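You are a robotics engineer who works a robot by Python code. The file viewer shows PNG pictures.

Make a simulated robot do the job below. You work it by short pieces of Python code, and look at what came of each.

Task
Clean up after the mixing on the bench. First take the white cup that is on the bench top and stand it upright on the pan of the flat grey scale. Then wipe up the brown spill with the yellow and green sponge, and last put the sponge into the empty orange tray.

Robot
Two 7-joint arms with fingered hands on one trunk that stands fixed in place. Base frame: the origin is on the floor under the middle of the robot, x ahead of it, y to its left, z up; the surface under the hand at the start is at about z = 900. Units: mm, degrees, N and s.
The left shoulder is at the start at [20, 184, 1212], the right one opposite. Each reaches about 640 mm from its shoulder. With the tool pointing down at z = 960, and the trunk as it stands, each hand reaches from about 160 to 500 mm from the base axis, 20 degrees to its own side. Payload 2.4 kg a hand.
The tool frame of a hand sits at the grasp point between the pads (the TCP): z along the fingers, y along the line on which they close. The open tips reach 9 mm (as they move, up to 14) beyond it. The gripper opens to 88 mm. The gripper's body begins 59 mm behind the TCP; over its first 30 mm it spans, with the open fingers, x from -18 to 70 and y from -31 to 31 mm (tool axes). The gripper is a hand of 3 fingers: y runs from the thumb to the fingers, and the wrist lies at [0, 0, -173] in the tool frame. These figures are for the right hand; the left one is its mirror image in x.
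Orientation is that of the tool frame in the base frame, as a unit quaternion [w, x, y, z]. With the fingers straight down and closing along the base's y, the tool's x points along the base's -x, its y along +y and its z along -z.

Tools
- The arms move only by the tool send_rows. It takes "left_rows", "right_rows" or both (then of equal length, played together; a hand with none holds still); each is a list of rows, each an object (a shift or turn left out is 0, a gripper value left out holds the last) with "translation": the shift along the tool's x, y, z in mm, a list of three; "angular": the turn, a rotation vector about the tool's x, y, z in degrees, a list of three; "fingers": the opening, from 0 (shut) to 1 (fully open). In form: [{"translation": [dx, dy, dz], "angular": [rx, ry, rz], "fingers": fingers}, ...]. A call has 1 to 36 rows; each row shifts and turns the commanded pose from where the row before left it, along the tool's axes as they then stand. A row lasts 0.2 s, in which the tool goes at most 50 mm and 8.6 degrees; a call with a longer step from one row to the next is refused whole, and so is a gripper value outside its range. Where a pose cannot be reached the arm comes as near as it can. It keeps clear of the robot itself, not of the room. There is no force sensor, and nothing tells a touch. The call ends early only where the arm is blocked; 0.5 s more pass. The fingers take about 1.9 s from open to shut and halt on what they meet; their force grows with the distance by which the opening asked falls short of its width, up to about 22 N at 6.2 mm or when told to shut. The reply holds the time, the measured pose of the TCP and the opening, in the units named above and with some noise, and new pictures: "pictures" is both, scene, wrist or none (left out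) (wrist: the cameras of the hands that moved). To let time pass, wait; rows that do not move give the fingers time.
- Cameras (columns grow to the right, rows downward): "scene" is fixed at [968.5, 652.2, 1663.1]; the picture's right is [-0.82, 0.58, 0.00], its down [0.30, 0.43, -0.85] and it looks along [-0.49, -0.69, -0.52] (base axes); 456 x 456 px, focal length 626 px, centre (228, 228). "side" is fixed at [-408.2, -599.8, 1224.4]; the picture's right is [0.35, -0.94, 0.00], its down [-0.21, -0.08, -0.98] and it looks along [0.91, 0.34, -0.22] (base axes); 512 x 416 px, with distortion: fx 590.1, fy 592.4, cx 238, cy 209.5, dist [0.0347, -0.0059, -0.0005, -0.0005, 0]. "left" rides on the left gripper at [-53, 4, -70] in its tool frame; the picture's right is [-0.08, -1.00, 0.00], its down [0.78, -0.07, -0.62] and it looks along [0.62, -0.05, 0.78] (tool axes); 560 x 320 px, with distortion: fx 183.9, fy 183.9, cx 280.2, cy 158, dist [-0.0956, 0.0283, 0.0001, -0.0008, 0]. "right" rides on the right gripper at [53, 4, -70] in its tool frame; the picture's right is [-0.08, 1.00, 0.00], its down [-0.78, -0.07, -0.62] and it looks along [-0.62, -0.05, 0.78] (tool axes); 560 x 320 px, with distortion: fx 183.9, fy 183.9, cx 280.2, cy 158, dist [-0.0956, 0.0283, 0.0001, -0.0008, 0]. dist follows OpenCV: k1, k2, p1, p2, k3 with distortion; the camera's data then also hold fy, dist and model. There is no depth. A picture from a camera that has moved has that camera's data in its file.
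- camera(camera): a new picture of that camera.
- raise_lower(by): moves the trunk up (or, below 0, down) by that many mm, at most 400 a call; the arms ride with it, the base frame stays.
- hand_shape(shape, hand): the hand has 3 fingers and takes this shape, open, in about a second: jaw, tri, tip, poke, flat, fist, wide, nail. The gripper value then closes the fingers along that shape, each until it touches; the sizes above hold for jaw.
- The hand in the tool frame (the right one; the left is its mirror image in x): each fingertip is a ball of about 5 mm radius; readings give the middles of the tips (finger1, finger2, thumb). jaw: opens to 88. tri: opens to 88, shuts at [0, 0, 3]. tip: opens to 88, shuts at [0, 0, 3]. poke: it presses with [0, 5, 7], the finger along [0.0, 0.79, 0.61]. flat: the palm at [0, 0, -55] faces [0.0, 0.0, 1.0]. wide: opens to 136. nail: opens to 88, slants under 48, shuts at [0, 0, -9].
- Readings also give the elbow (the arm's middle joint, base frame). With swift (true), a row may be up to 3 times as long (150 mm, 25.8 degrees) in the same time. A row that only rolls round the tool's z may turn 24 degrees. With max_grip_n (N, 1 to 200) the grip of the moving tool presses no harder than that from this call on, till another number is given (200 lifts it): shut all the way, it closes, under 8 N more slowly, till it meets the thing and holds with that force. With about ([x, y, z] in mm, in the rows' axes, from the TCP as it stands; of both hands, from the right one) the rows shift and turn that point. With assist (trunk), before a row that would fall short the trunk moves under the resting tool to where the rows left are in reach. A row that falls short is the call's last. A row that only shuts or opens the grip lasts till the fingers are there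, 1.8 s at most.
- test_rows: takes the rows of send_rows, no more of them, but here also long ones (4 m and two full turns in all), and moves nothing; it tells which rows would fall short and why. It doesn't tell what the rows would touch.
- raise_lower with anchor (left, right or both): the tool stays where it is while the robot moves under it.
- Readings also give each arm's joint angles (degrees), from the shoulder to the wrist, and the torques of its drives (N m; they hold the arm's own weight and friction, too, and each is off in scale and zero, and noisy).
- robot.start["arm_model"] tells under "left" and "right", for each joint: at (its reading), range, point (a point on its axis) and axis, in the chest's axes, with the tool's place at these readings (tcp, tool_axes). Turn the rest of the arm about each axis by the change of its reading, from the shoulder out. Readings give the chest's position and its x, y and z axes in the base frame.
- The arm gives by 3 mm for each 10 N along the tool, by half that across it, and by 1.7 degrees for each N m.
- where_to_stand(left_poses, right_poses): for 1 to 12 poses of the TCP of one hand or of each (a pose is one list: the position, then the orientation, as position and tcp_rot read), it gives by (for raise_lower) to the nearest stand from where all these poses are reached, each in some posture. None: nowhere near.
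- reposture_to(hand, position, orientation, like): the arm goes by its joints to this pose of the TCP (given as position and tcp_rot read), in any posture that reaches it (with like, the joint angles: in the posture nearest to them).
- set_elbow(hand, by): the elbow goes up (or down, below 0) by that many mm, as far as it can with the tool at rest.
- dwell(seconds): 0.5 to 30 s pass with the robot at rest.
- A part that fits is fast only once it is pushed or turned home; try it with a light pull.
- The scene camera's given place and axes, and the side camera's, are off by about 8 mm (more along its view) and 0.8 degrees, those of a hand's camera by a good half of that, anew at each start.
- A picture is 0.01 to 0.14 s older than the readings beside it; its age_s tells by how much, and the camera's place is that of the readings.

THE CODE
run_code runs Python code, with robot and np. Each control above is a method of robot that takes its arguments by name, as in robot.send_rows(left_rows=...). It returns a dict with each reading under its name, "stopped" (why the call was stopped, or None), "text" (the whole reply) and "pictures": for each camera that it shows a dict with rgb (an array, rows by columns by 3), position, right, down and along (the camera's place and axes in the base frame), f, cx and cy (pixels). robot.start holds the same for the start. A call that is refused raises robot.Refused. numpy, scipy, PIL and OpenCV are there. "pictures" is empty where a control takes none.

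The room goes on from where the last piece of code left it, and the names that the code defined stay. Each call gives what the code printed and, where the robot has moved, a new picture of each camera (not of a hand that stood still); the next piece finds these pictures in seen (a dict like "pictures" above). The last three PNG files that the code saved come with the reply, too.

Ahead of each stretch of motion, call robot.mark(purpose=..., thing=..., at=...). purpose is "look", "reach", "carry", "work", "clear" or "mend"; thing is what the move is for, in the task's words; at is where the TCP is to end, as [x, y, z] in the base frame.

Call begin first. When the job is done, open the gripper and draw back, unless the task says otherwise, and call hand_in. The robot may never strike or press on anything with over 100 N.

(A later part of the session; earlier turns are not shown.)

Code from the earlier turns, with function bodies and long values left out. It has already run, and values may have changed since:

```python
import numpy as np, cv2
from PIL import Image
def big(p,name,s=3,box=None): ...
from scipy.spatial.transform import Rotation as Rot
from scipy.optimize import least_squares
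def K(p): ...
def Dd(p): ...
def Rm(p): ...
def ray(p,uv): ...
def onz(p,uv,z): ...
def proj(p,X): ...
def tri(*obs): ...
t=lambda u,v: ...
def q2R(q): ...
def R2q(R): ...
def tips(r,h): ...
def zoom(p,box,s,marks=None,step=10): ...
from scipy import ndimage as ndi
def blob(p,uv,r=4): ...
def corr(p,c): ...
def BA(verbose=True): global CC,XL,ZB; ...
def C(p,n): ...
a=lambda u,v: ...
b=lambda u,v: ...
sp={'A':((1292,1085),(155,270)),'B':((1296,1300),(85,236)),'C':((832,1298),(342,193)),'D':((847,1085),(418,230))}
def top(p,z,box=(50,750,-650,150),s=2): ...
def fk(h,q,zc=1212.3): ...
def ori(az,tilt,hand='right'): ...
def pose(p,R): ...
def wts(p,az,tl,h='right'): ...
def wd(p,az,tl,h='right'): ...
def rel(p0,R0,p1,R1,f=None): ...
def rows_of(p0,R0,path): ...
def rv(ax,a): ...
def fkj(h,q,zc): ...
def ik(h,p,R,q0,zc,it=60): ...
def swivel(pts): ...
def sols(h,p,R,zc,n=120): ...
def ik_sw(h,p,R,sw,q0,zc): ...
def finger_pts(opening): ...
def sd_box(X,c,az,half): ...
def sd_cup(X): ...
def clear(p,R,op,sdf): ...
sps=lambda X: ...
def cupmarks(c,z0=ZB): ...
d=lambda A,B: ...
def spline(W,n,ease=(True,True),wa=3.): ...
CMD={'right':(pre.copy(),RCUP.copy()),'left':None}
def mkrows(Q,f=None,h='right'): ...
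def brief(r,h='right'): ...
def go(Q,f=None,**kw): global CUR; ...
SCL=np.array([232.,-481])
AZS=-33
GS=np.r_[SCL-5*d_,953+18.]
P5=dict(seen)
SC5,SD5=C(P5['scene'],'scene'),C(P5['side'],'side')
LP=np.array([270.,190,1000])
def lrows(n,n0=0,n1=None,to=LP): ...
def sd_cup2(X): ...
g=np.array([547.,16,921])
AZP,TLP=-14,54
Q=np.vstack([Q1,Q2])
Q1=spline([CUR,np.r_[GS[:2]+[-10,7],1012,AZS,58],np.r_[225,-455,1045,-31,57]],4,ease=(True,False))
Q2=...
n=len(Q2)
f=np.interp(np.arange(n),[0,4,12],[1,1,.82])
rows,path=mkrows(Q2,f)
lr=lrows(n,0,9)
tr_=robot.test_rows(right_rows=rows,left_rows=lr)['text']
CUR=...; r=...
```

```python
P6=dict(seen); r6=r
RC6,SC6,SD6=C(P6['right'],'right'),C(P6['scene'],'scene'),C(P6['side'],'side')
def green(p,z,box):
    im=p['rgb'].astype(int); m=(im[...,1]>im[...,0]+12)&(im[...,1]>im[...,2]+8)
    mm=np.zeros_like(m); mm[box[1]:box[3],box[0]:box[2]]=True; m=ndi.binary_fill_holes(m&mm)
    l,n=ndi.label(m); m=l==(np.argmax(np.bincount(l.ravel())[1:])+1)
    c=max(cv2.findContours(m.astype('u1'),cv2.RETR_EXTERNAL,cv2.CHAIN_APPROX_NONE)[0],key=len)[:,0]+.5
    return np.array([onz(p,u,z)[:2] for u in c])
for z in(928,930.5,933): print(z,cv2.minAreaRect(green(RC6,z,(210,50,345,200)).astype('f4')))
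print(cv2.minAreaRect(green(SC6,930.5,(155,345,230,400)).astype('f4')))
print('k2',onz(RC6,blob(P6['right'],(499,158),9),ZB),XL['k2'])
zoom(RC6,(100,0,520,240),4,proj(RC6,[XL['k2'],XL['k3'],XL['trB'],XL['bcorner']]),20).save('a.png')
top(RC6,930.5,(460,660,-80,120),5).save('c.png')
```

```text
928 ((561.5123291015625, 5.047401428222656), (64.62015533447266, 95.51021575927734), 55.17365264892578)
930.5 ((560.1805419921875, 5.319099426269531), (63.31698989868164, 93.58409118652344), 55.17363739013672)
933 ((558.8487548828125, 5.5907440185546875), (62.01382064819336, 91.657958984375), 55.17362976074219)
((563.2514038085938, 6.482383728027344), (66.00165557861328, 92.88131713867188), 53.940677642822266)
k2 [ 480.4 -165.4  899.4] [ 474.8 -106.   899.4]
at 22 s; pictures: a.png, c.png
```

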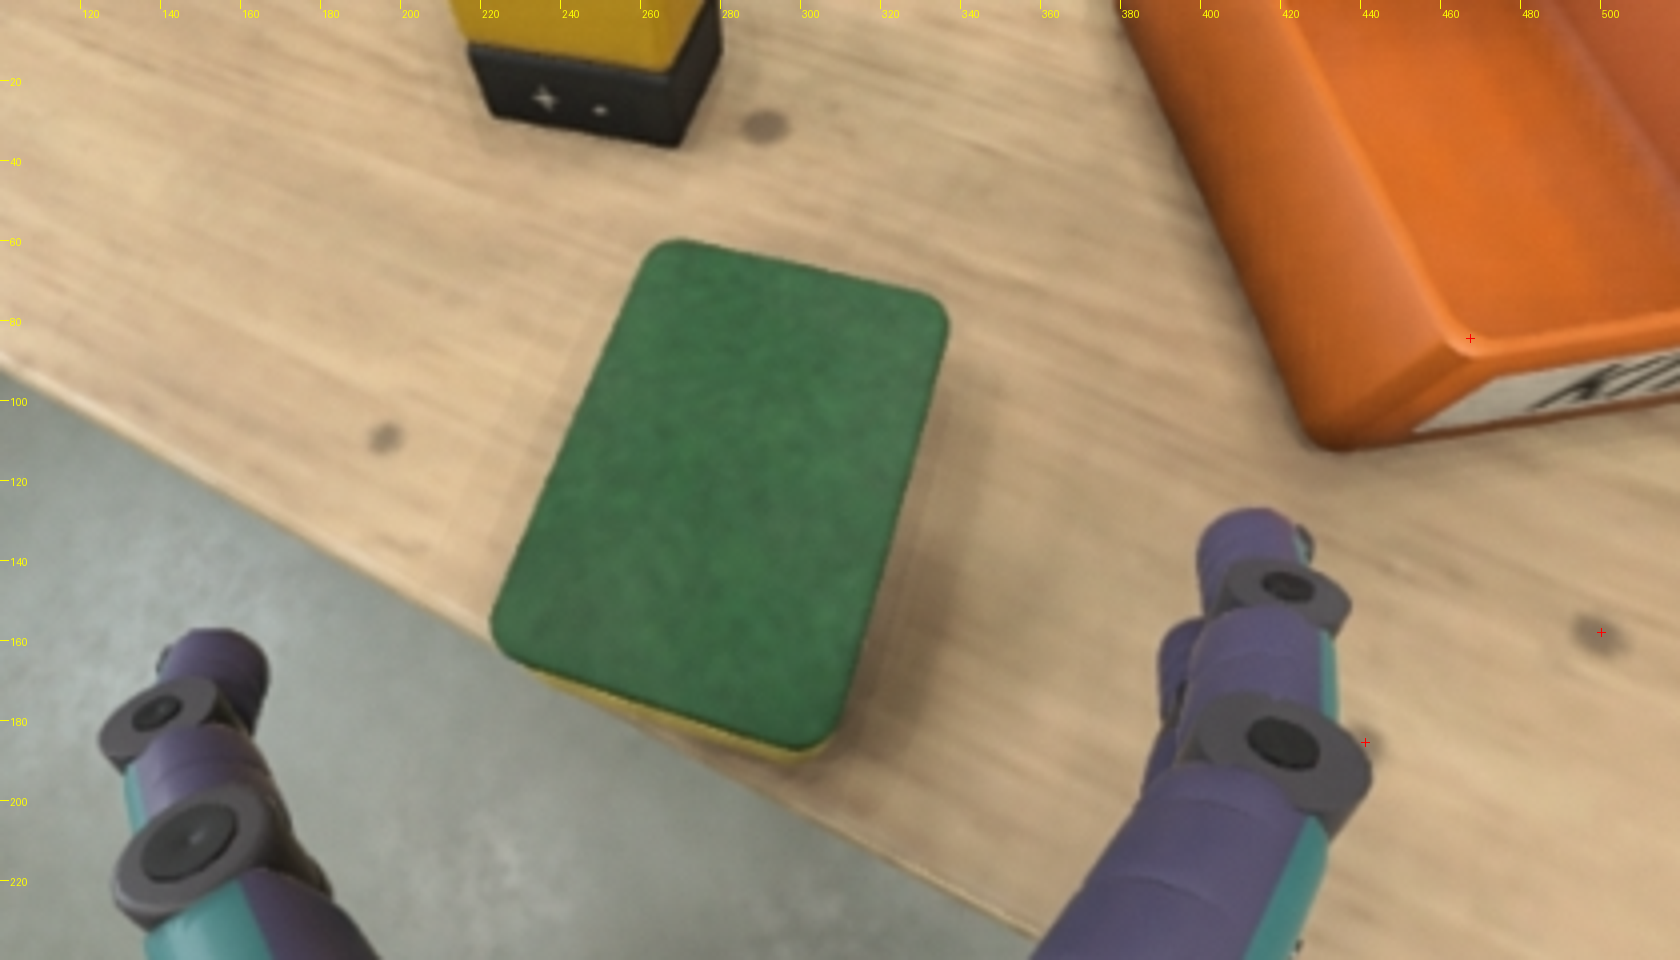

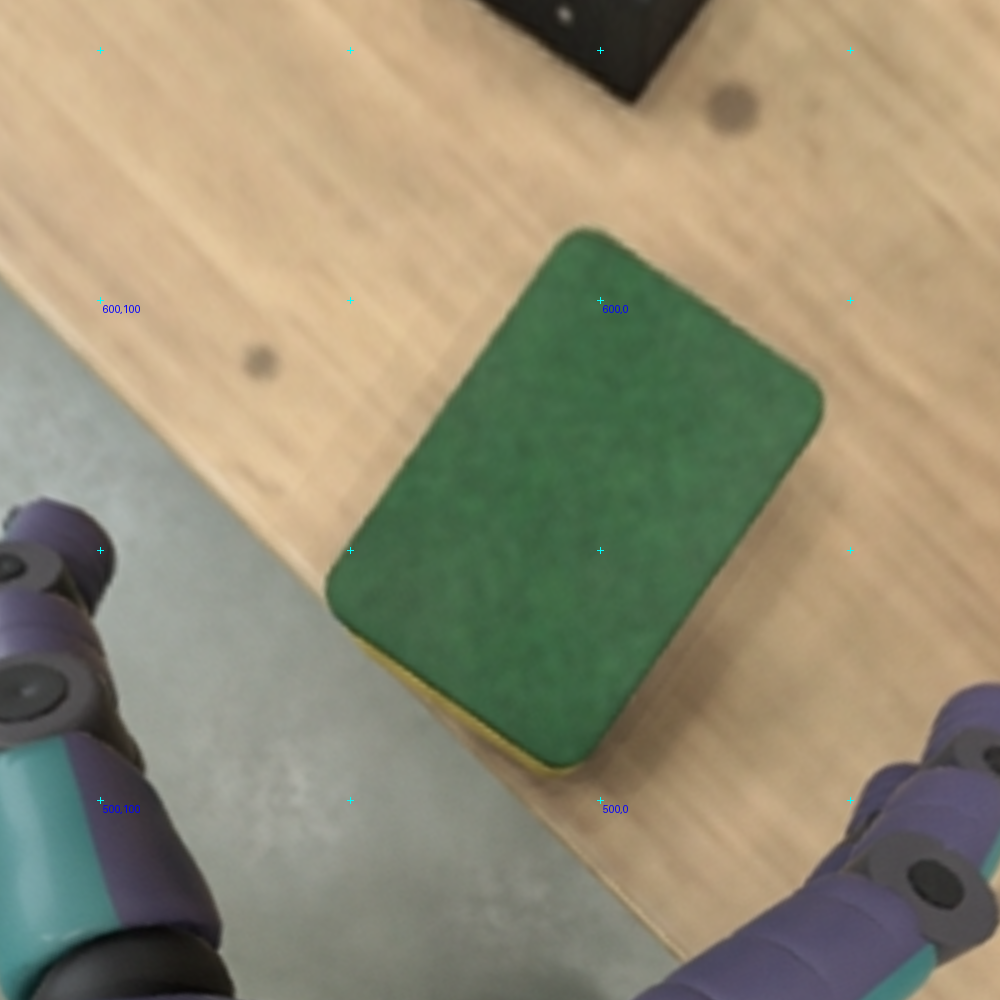

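```python
g=np.array([548.,12.8,919.5]); AZP,TLP=-15.5,55
Q=spline([CUR,np.r_[g+[-8,2,20],AZP,TLP],np.r_[g,AZP,TLP]],6)
SP=np.array([560.5,5,915]); print(wd(g,AZP,TLP),[clear(q[:3],ori(q[3],q[4]),104,sps) for q in Q[-3:]])
rows,path=mkrows(Q,np.linspace(.82,.77,6)); rows.append({'fingers':0.0})
tr_=robot.test_rows(right_rows=rows)['text']; print(tr_)
if 'would fall short' not in tr_:
    robot.mark(purpose='reach',thing='yellow and green sponge',at=[float(v) for v in g])
    r=robot.send_rows(right_rows=rows,max_grip_n=14); CMD['right']=(np.array(path[-1][0]),path[-1][1]); CUR=Q[-1].copy(); brief(r)
```

```text
456.0 [[(20.1, 0), (17.2, -33), (8.8, -16)], [(16.0, -19), (11.0, -41), (1.9, -22)], [(13.5, -33), (8.4, -45), (-1.0, -25)]]
every row is in reach
right fingertips at the last pose, as now bent (base frame): [[533.0, -47.0, 928.0], [524.0, -44.0, 915.0], [560.0, 72.0, 922.0]]
t 24.9 stopped None pos [546.9, 12.7, 918.1] cmd [548.   12.8 919.5] roterr [ 0.1 -0.2  0.1] open 68.1 tips [[8.5, 38.4, 3.9], [-7.5, 37.5, 4.1], [0.7, -39.3, 3.2]] 
 q [98.6, -23.0, 35.6, 30.7, 87.2, 51.6, -4.2] tq [7.42, 0.71, 0.63, -1.94, -0.2, -0.03, -0.05] elbow [235.6, -80.0, 1065.8] chest [0.3, 1.4, 1054.5]
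at 25 s; pictures: scene, right, side
```

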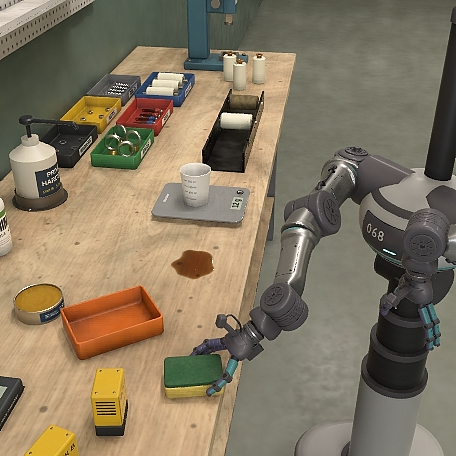

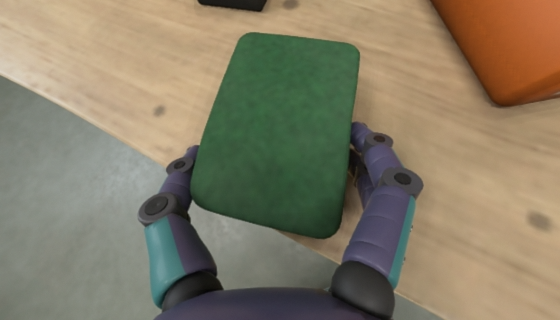

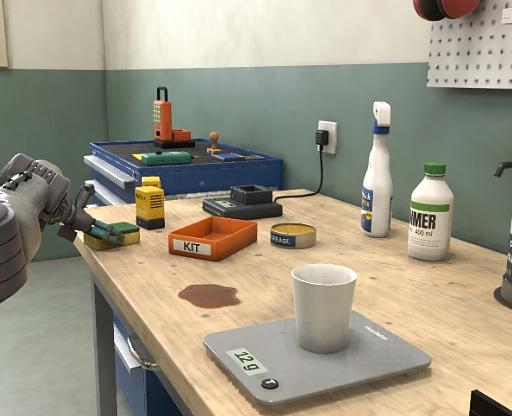

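```python
P7=dict(seen); r7=r
from scipy.spatial import ConvexHull
def rrect(L,W,rad,n=6):
    o=[]
    for sx,sy,a0 in((1,1,0),(-1,1,90),(-1,-1,180),(1,-1,270)):
        for an in np.radians(np.linspace(a0,a0+90,n)): o.append([sx*(L/2-rad)+rad*np.cos(an),sy*(W/2-rad)+rad*np.sin(an)])
    return np.array(o)
def gcont(p,seed=(280,130)):
    im=cv2.resize(p['rgb'],None,fx=4,fy=4,interpolation=cv2.INTER_CUBIC).astype(int); m=(im[...,1]>im[...,0]+6)&(im[...,1]>im[...,2]+6)
    m=ndi.binary_opening(ndi.binary_fill_holes(m),iterations=4); l,n=ndi.label(m); m=l==l[seed[1]*4,seed[0]*4]
    return (max(cv2.findContours(m.astype('u1'),cv2.RETR_EXTERNAL,cv2.CHAIN_APPROX_NONE)[0],key=len)[::8,0]+.5)/4
def fit_sp(p,x0,seed=(280,130),size=(93.6,63.3),free=False):
    c=gcont(p,seed)
    def res(x):
        L,W=(x[6],x[7]) if free else size; x=np.array(x)
        if free: x[2]=930.5; x[4:6]=0
        R=Rot.from_euler('ZYX',x[3:6],degrees=True).as_matrix()
        o=rrect(L,W,8); o2=rrect(L-3,W-3,7)
        Pm=np.vstack([np.c_[o2,np.zeros(len(o))],np.c_[o,np.full(len(o),-1.5)],np.c_[o,np.full(len(o),-5.5)]])@R.T+x[:3]
        n=np.array([cv2.undistortPointsIter(c[:,None],K(p),Dd(p),None,None,(3,50,1e-8))[:,0]])[0]*p['f']
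        cm=(Pm-p['position'])@Rm(p).T; E=ConvexHull(cm[:,:2]/cm[:,2:]*p['f']).equations
        return (n@E[:,:2].T+E[:,2]).max(1)
    s=least_squares(res,list(x0)+(list(size) if free else []),loss='soft_l1',f_scale=.4,diff_step=None,x_scale=1.)
    return s.x,float(np.sqrt((s.fun**2).mean()))
x,e=fit_sp(RC6,[560,5,930.5,-35,0,0],free=True); print(x,e); SZ=tuple(x[6:8])
print(fit_sp(RC6,[560,5,930.5,-35,0,0],size=SZ))
RC7=C(P7['right'],'right'); x7,e=fit_sp(RC7,[560,5,930.5,-28,0,0],size=SZ); print(x7,e,'tcp',r7['right_position'])
def spill(p,box):
    im=p['rgb'].astype(float); m=(im[...,2]<.55*im[...,0])&(im[...,0]<175)&(im[...,1]<.72*im[...,0])
    mm=np.zeros_like(m); mm[box[1]:box[3],box[0]:box[2]]=True; m=ndi.binary_fill_holes(m&mm)
    l,n=ndi.label(m); m=l==(np.argmax(np.bincount(l.ravel())[1:])+1)
    c=max(cv2.findContours(m.astype('u1'),cv2.RETR_EXTERNAL,cv2.CHAIN_APPROX_NONE)[0],key=len)[:,0]+.5
    return np.array([onz(p,u,ZB)[:2] for u in c])
SPL=spill(C(P7['scene'],'scene'),(160,240,225,290)); print(SPL.min(0),SPL.max(0),cv2.minAreaRect(SPL.astype('f4')))
top(C(P7['scene'],'scene'),ZB,(150,650,-550,50),2).save('a.png')
zoom(P7['side'],(40,180,160,270),10).save('b.png')
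```

```text
[561.2   5.  933.1 -34.7  10.9  -0.   94.6  64.4] 0.20640476297551
(array([561.2,   5. , 930.6, -34.7,   0.1,  -0.1]), 0.2047068759509976)
[561.3   6.5 931.3 -30.3  -0.9   0.1] 1.0832893758085265 tcp [546.9, 12.7, 918.1]
[ 323.2 -332.7] [ 416.2 -234.1] ((368.2552795410156, -279.5780029296875), (97.90216064453125, 87.41704559326172), 25.092924118041992)
at 25 s; pictures: a.png, b.png
```

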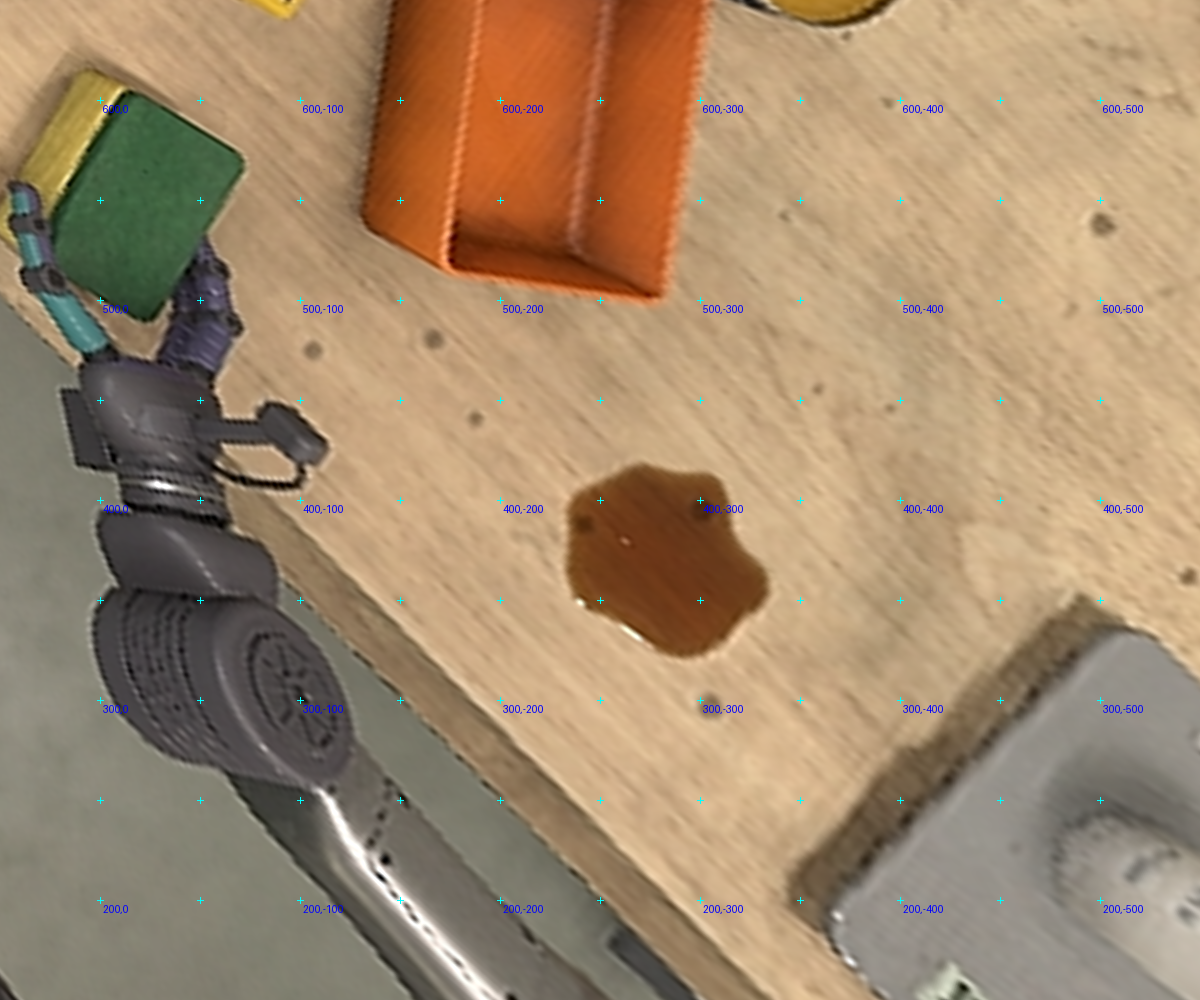

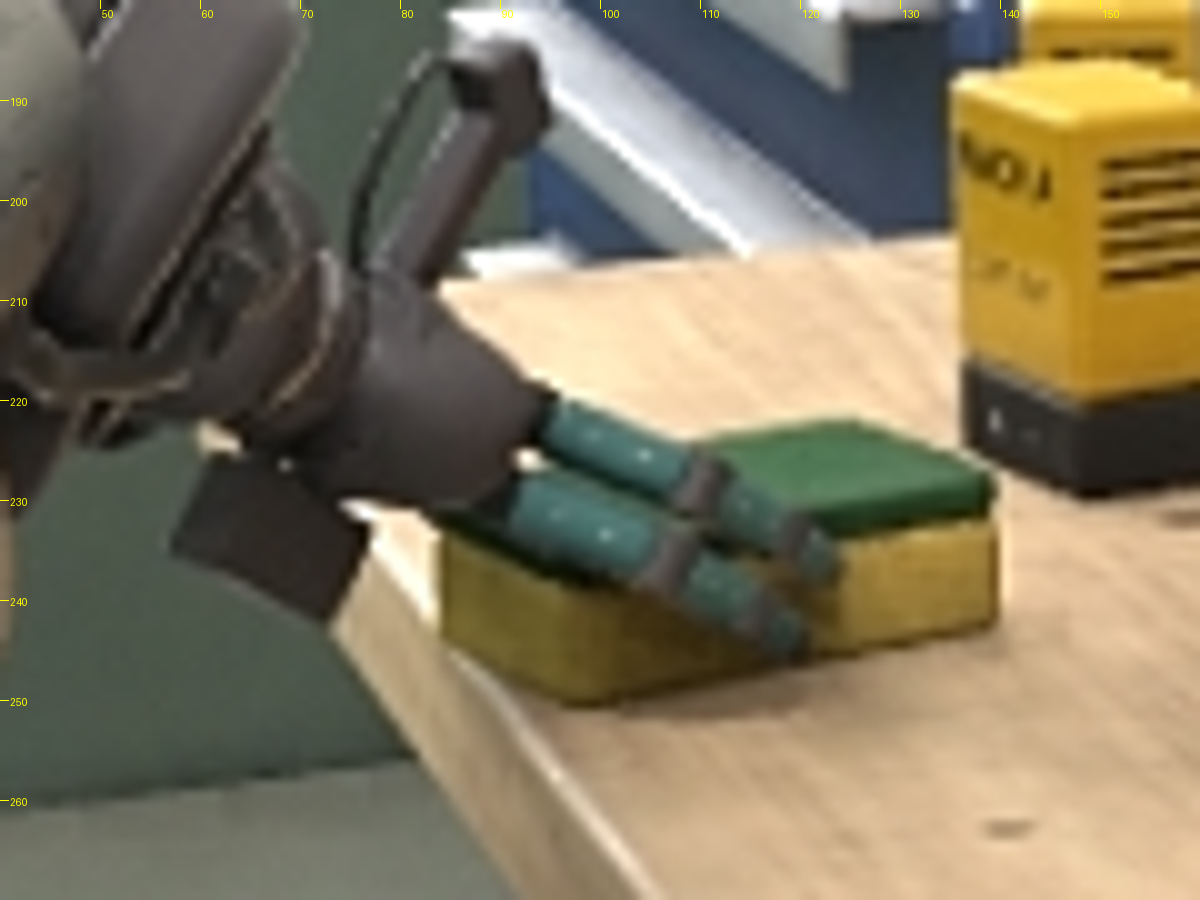

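```python
def uv(az): a_=np.radians(az); return np.array([np.cos(a_),np.sin(a_)]),np.array([-np.sin(a_),np.cos(a_)])
MIS=-14.8; OFF=np.array([15.5,-2.1])   # sponge yaw and centre relative to the hand's heading
def tcp_for(c,azh,z): u,v=uv(azh); return np.r_[np.array(c)-OFF[0]*u-OFF[1]*v,z,azh,55]
O=np.array([369.,-283])
for azh in(-20,-10,0):
    e1,e2=uv(azh+MIS); print('hand az',azh,'spill e1',((SPL-O)@e1).min().round(),((SPL-O)@e1).max().round(),'e2',((SPL-O)@e2).min().round(),((SPL-O)@e2).max().round())
    for s1,s2 in((22,70),(22,-60),(-22,-60),(-22,60)):
        w=tcp_for(O+s1*e1+s2*e2,azh,917)
        q,e,pts=ik_sw('right',w[:3],ori(azh,55),15,[130,30,-10,125,-20,55,70],1155); print('  ',w[:2],q.round(),round(e,1),'elbow',pts[3].round(),'wrist',pts[5].round())
for azh in(-5,5):
    w=tcp_for([590,-192],azh,922); q,e,pts=ik_sw('right',w[:3],ori(azh,55),40,[100,20,35,60,40,15,0],1155); print('tray',w,q.round(),round(e,1),pts[3])
```

```text
hand az -20 spill e1 -41.0 46.0 e2 -49.0 55.0
   [ 413.2 -230.8] [115.  12.   9. 114.  22.  58.  75.] 0.0 elbow [ 244. -229. 1231.] wrist [ 280. -182. 1016.]
   [ 339.  -337.5] [123.  39.  -8. 126.  -8.  63.  73.] 0.0 elbow [ 189. -337. 1233.] wrist [ 206. -289. 1016.]
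   [ 302.8 -312.4] [120.  39.  -7. 137.  -8.  75.  72.] 0.0 elbow [ 193. -336. 1225.] wrist [ 170. -264. 1016.]
   [ 371.3 -213.9] [115.   8.  10. 125.  23.  68.  80.] 0.0 elbow [ 246. -214. 1233.] wrist [ 238. -165. 1016.]
hand az -10 spill e1 -40.0 47.0 e2 -51.0 55.0
   [ 403.4 -223.9] [116.  16.   7. 118.   8.  59.  75.] 0.0 elbow [ 239. -245. 1232.] wrist [ 264. -199. 1016.]
   [ 348.9 -341.9] [125.  43. -12. 122. -22.  55.  73.] 0.0 elbow [ 174. -352. 1233.] wrist [ 209. -317. 1016.]
   [ 309.  -323.5] [126.  46. -14. 132. -23.  65.  68.] 0.0 elbow [ 165. -361. 1230.] wrist [ 169. -299. 1016.]
   [ 359.3 -214.5] [115.  15.   7. 130.   7.  70.  77.] 0.0 elbow [ 241. -241. 1232.] wrist [ 220. -190. 1016.]
hand az 0 spill e1 -43.0 46.0 e2 -52.0 54.0
   [ 392.7 -218.8] [117.  20.   4. 121.  -7.  58.  74.] 0.0 elbow [ 233. -265. 1233.] wrist [ 251. -219. 1016.]
   [ 359.4 -344.5] [127.  46. -14. 116. -38.  46.  77.] 0.0 elbow [ 164. -361. 1231.] wrist [ 218. -345. 1016.]
   [ 316.9 -333.3] [131.  50. -20. 126. -39.  53.  70.] 0.0 elbow [ 146. -374. 1233.] wrist [ 175. -333. 1016.]
   [ 347.6 -217.3] [116.  22.   3. 132.  -9.  69.  72.] 0.0 elbow [ 230. -274. 1230.] wrist [ 206. -217. 1016.]
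tray [ 574.7 -188.6  922.    -5.    55. ] [92. 15. 37. 53. 41. 23. 15.] 0.0 [ 255.7 -230.9 1143.3]
tray [ 574.4 -191.3  922.     5.    55. ] [92. 19. 37. 53. 31. 12. 17.] 0.0 [ 252.1 -246.4 1143.3]
at 25 s; pictures: none, as the robot has not moved
```

```python
AZW=-15.5; e1,e2=uv(AZW+MIS)
W0=tcp_for(O+21*e1+76*e2,AZW,927)
robot.mark(purpose='carry',thing='yellow and green sponge to the brown spill',at=[float(v) for v in W0[:3]])
zc0=r7['chest position'][2]
r=robot.raise_lower(by=100); CMD['right']=(CMD['right'][0]+[0,0,100],CMD['right'][1]); CUR=CUR+[0,0,100,0,0]; brief(r)
Q=spline([CUR,np.r_[480,-80,1008,AZW,55],W0+[10,35,45,0,0],W0+[0,2,12,0,0],W0],13)
r=go(Q,max_grip_n=20)
```

```text
t 26.6 stopped None pos [547.3, 13.2, 1017.9] cmd [ 548.    12.8 1019.5] roterr [ 0.  -0.2 -0.1] open 53.7 tips [[7.4, 29.7, 2.4], [-7.8, 29.2, 4.7], [0.7, -38.1, 2.5]] 
 q [98.2, -22.3, 38.3, 30.8, 84.3, 52.4, -4.2] tq [7.92, 1.2, 0.97, -1.65, -0.14, 0.06, -0.07] elbow [237.2, -80.0, 1169.2] chest [0.7, -0.3, 1156.0]
t 29.6 stopped None pos [409.9, -222.0, 928.2] cmd [ 411.1 -221.8  927. ] roterr [ 0.  -0.1  0. ] open 21.1 tips [[8.1, 13.5, 3.1], [-8.1, 14.7, 4.3], [1.1, -14.6, 0.6]] 
 q [115.1, 23.3, 17.2, 117.3, 17.7, 61.0, 60.9] tq [6.26, -0.89, 1.26, -0.48, -0.08, 0.23, -0.04] elbow [235.4, -271.5, 1229.0] chest [0.8, -0.1, 1156.8]
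at 30 s; pictures: scene, right, left, side
```

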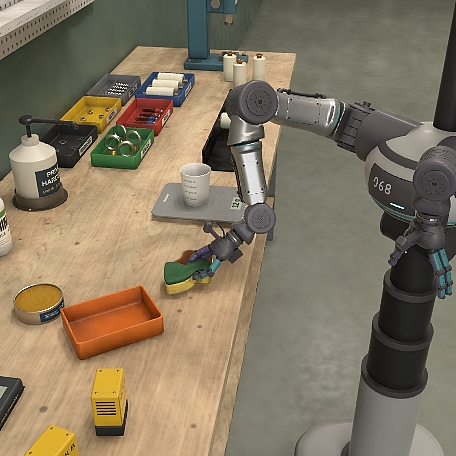

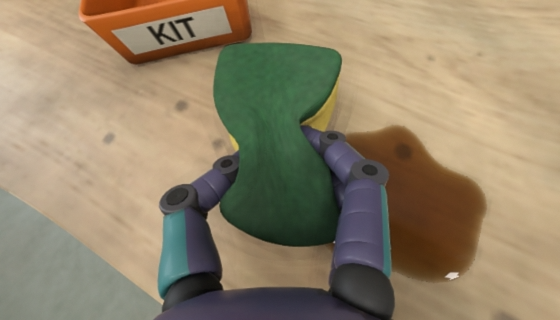

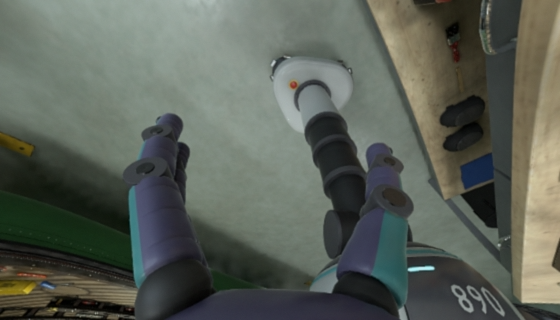

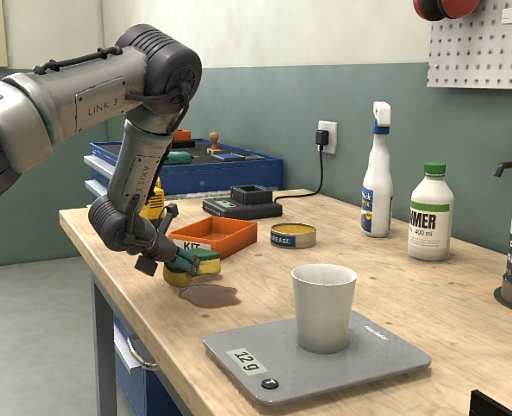

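```python
P8=dict(seen); r8=r
def spbox(c,az,zb,h=31):
    u,v=uv(az); o=rrect(94.6,64.4,8,3); xy=np.array(c)+o[:,:1]*u+o[:,1:]*v
    return np.vstack([np.c_[xy,np.full(len(o),zb)],np.c_[xy,np.full(len(o),zb+h)]])
u_,v_=uv(AZW); pc=np.array(r['right_position']); M=spbox(pc[:2]+OFF[0]*u_+OFF[1]*v_,AZW+MIS,pc[2]-18.7)
im=Image.new('RGB',(1800,900)); im.paste(zoom(P8['scene'],(150,220,240,310),10,proj(C(P8['scene'],'scene'),M)),(0,0)); im.paste(zoom(P8['side'],(140,220,230,310),10,proj(C(P8['side'],'side'),M)),(900,0)); im.save('a.png')
zoom(P8['right'],(140,20,430,290),5,proj(C(P8['right'],'right'),M)).save('b.png')
```

```text
at 30 s; pictures: a.png, b.png
```

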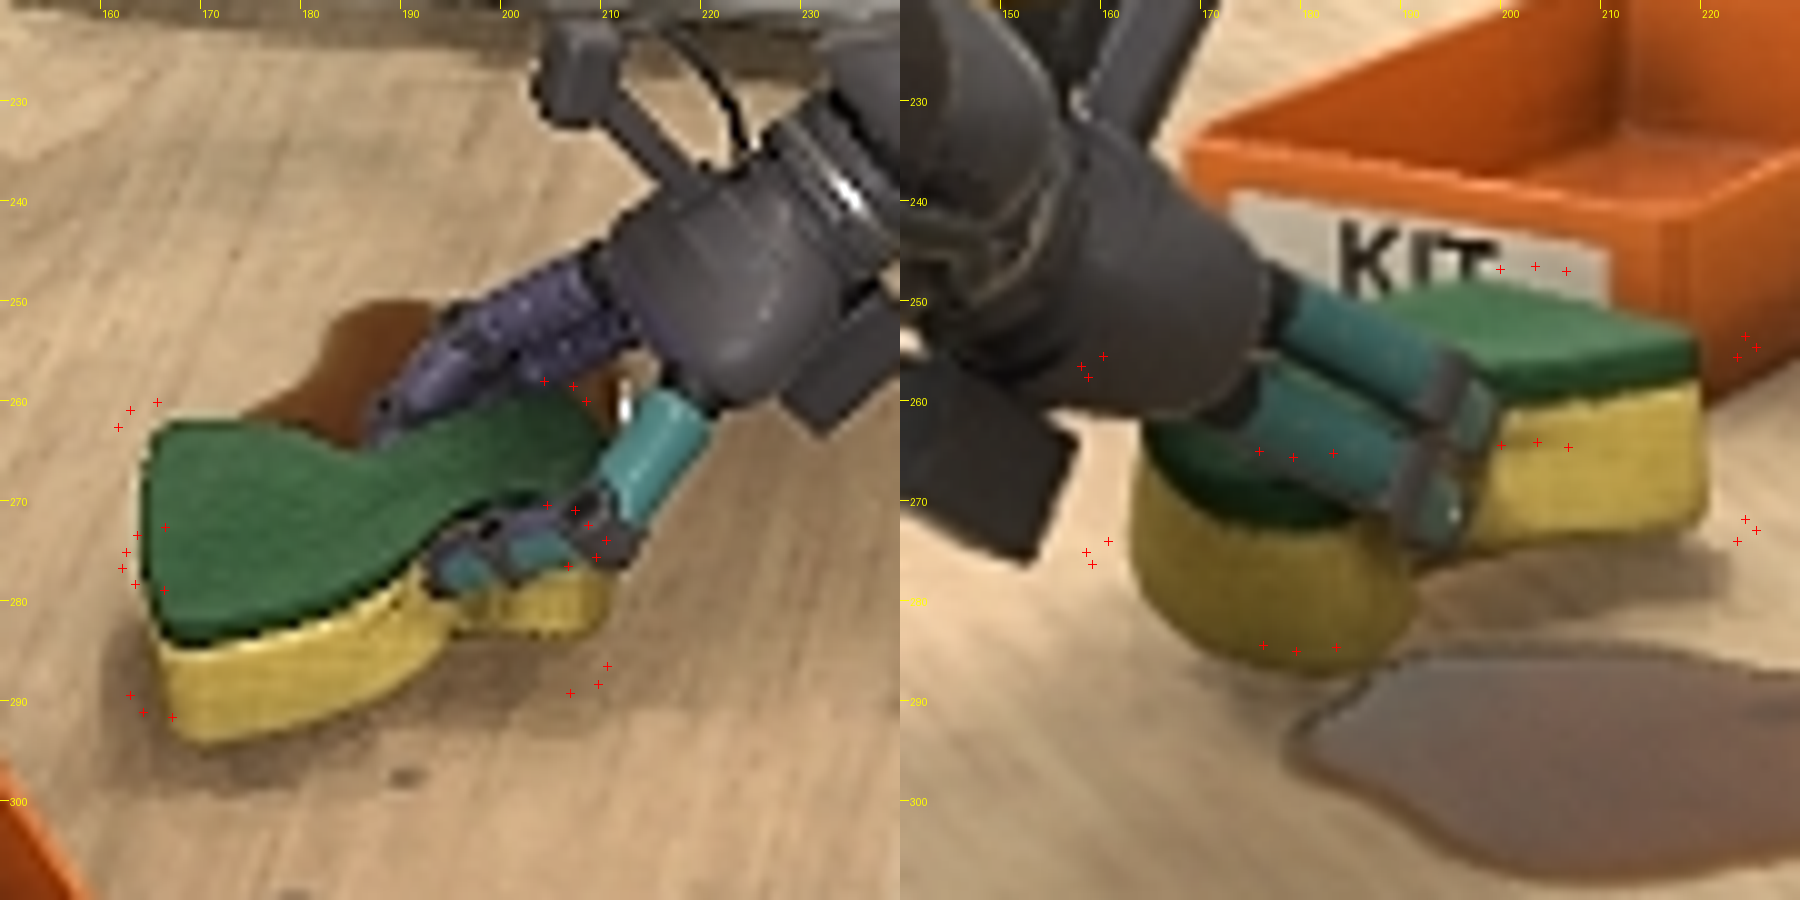

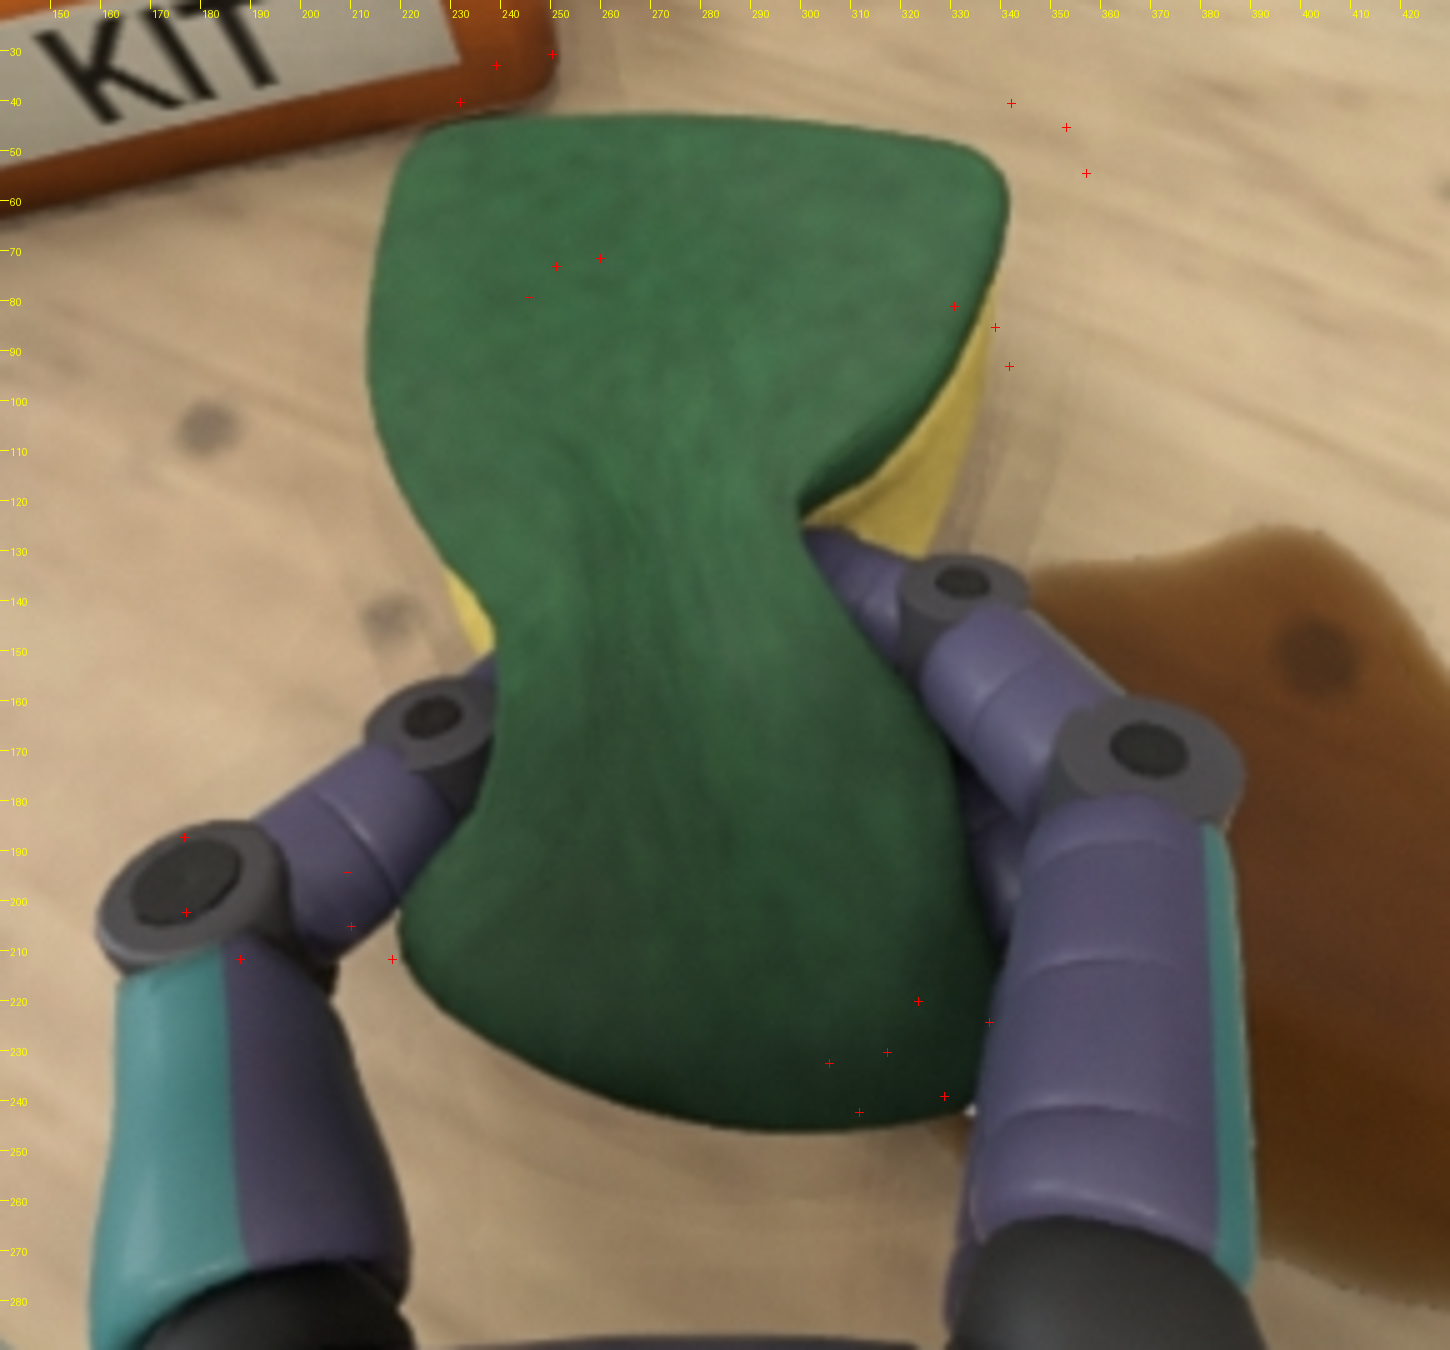

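```python
robot.mark(purpose='work',thing='wipe the brown spill with the sponge',at=[float(W0[0]),float(W0[1]),916.5])
Q=np.array([np.r_[W0[:2],z,AZW,55] for z in(924,921,918.5,917,916.3)])
r=go(Q,f=[.2,.24,.28,.31,.32])
```

```text
t 31.1 stopped None pos [410.7, -220.7, 915.5] cmd [ 411.1 -221.8  916.3] roterr [ 0.  -0.1  0. ] open 40.9 tips [[7.7, 27.3, 2.6], [-7.7, 27.1, 3.2], [0.2, -25.0, 2.1]] 
 q [112.3, 22.9, 17.6, 115.7, 16.7, 61.8, 61.7] tq [5.39, -0.92, 1.06, -0.33, -0.01, -0.04, -0.06] elbow [233.5, -268.6, 1216.2] chest [0.8, -0.0, 1156.8]
at 31 s; pictures: scene, right, side
```

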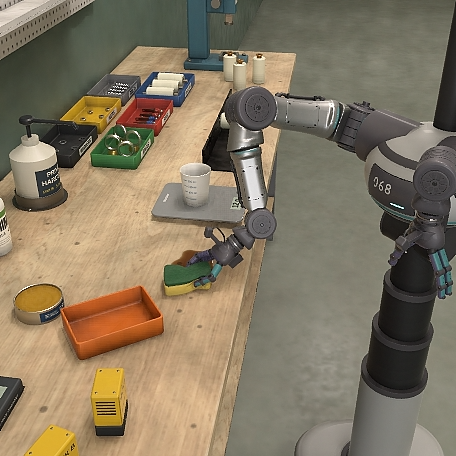

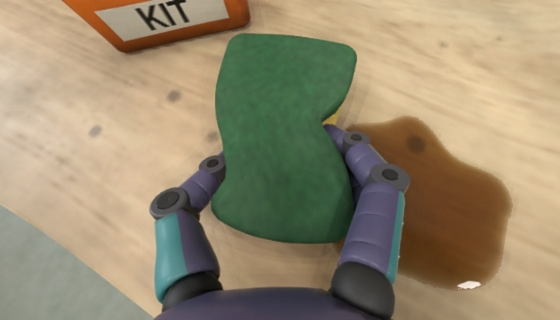

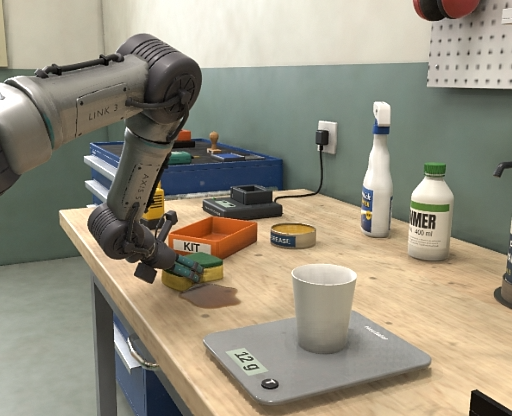

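```python
def look(P,r,mis=MIS,off=OFF):
    pc=np.array(r['right_position']); u_,v_=uv(CUR[3]); M=spbox(pc[:2]+off[0]*u_+off[1]*v_,CUR[3]+mis,ZB)
    im=Image.new('RGB',(1800,900))
    for i,n in enumerate(('scene','side')):
        p=C(P[n],n); c=proj(p,M).mean(0).astype(int); im.paste(zoom(p,(c[0]-50,c[1]-50,c[0]+50,c[1]+50),9,proj(p,M)),(900*i,0))
    im.save('a.png'); zoom(P['right'],(100,0,500,320),4,proj(C(P['right'],'right'),M),20).save('b.png')
P9=dict(seen); r9=r; look(P9,r,mis=-8)
```

```text
at 31 s; pictures: a.png, b.png
```

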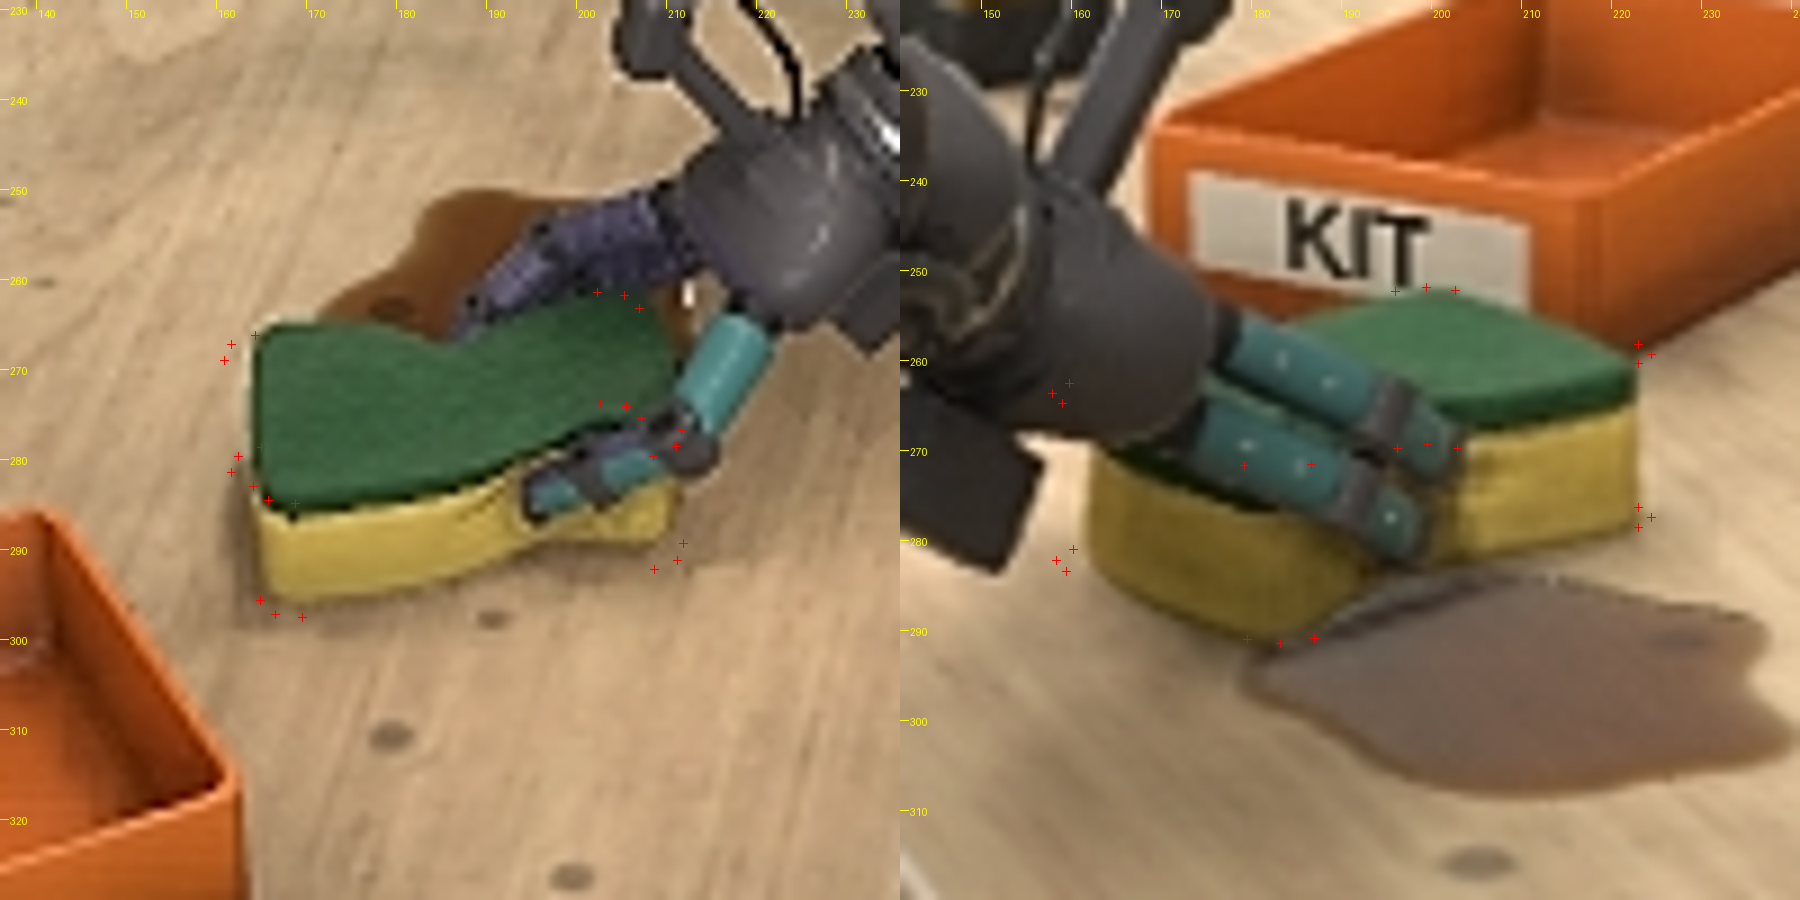

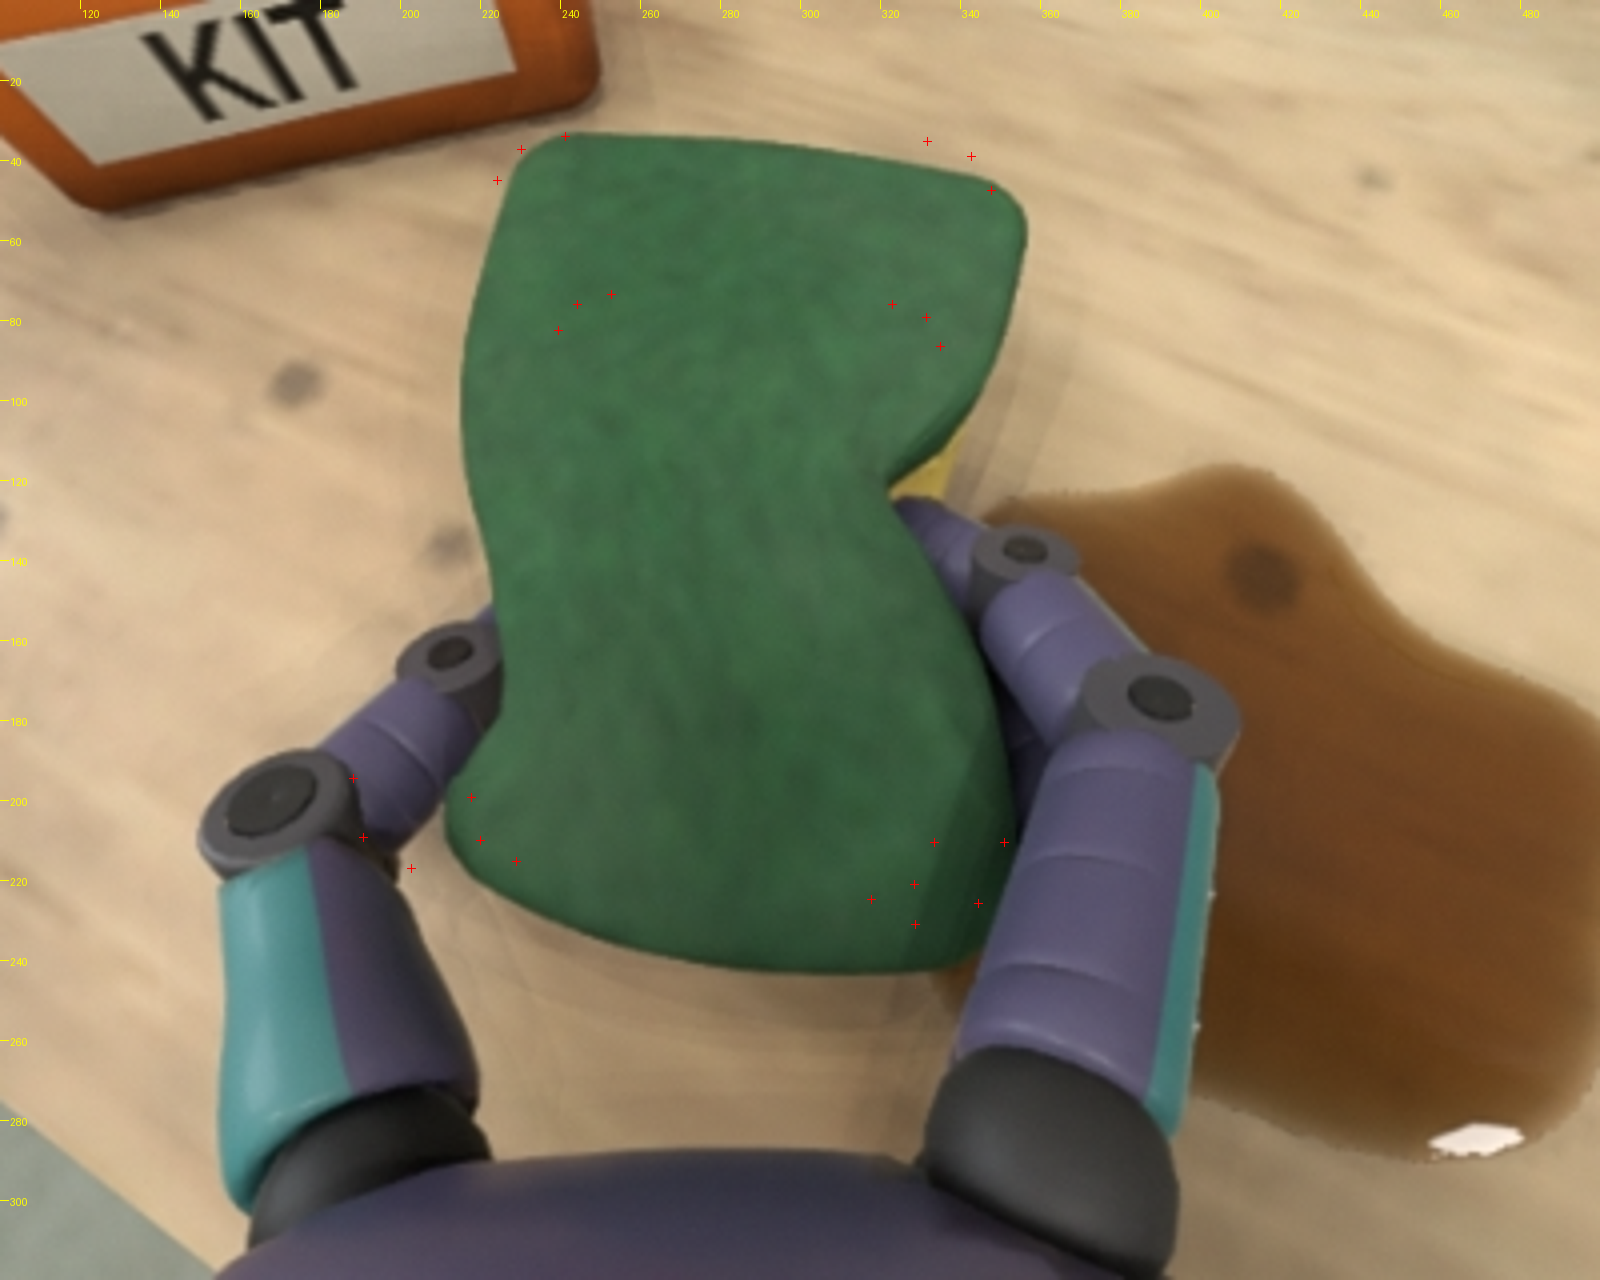

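```python
ZW=916.5; MIS=-8; OFF=np.array([14.,-2])
W1=tcp_for(O+19*e1-62*e2,AZW,ZW)
robot.mark(purpose='work',thing='wipe the brown spill with the sponge',at=[float(v) for v in W1[:3]])
r=go(spline([CUR,W1],15))
```

```text
t 34.7 stopped None pos [342.4, -340.2, 916.5] cmd [ 341.2 -340.4  916.5] roterr [ 0.1 -0.1  0.1] open 42.8 tips [[8.9, 26.1, 4.5], [-7.9, 25.5, 4.4], [-0.3, -28.3, 3.1]] 
 q [124.5, 46.8, -7.3, 124.7, -13.8, 58.3, 65.7] tq [4.03, -1.99, 0.27, -0.05, 0.08, 0.03, -0.04] elbow [167.7, -360.5, 1229.7] chest [0.7, -0.5, 1156.7]
at 35 s; pictures: scene, right, side
```

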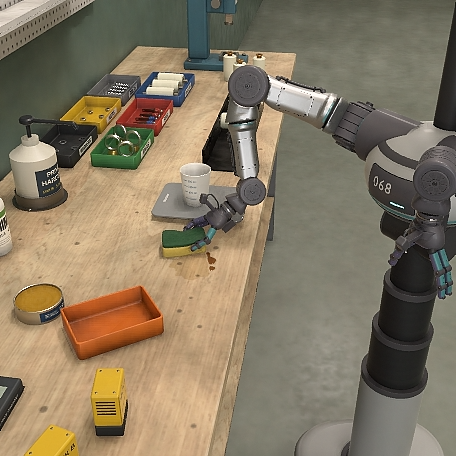

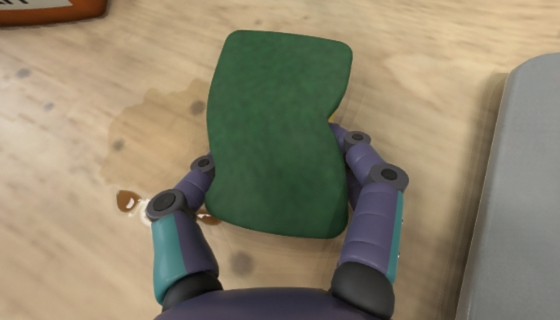

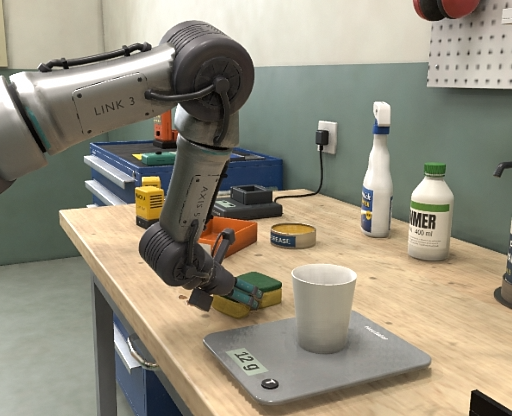

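```python
P10=dict(seen); r10=r; look(P10,r,mis=-8,off=OFF)
top(C(P10['scene'],'scene'),ZB,(230,500,-420,-150),4).save('c.png')
```

```text
at 35 s; pictures: a.png, b.png, c.png
```

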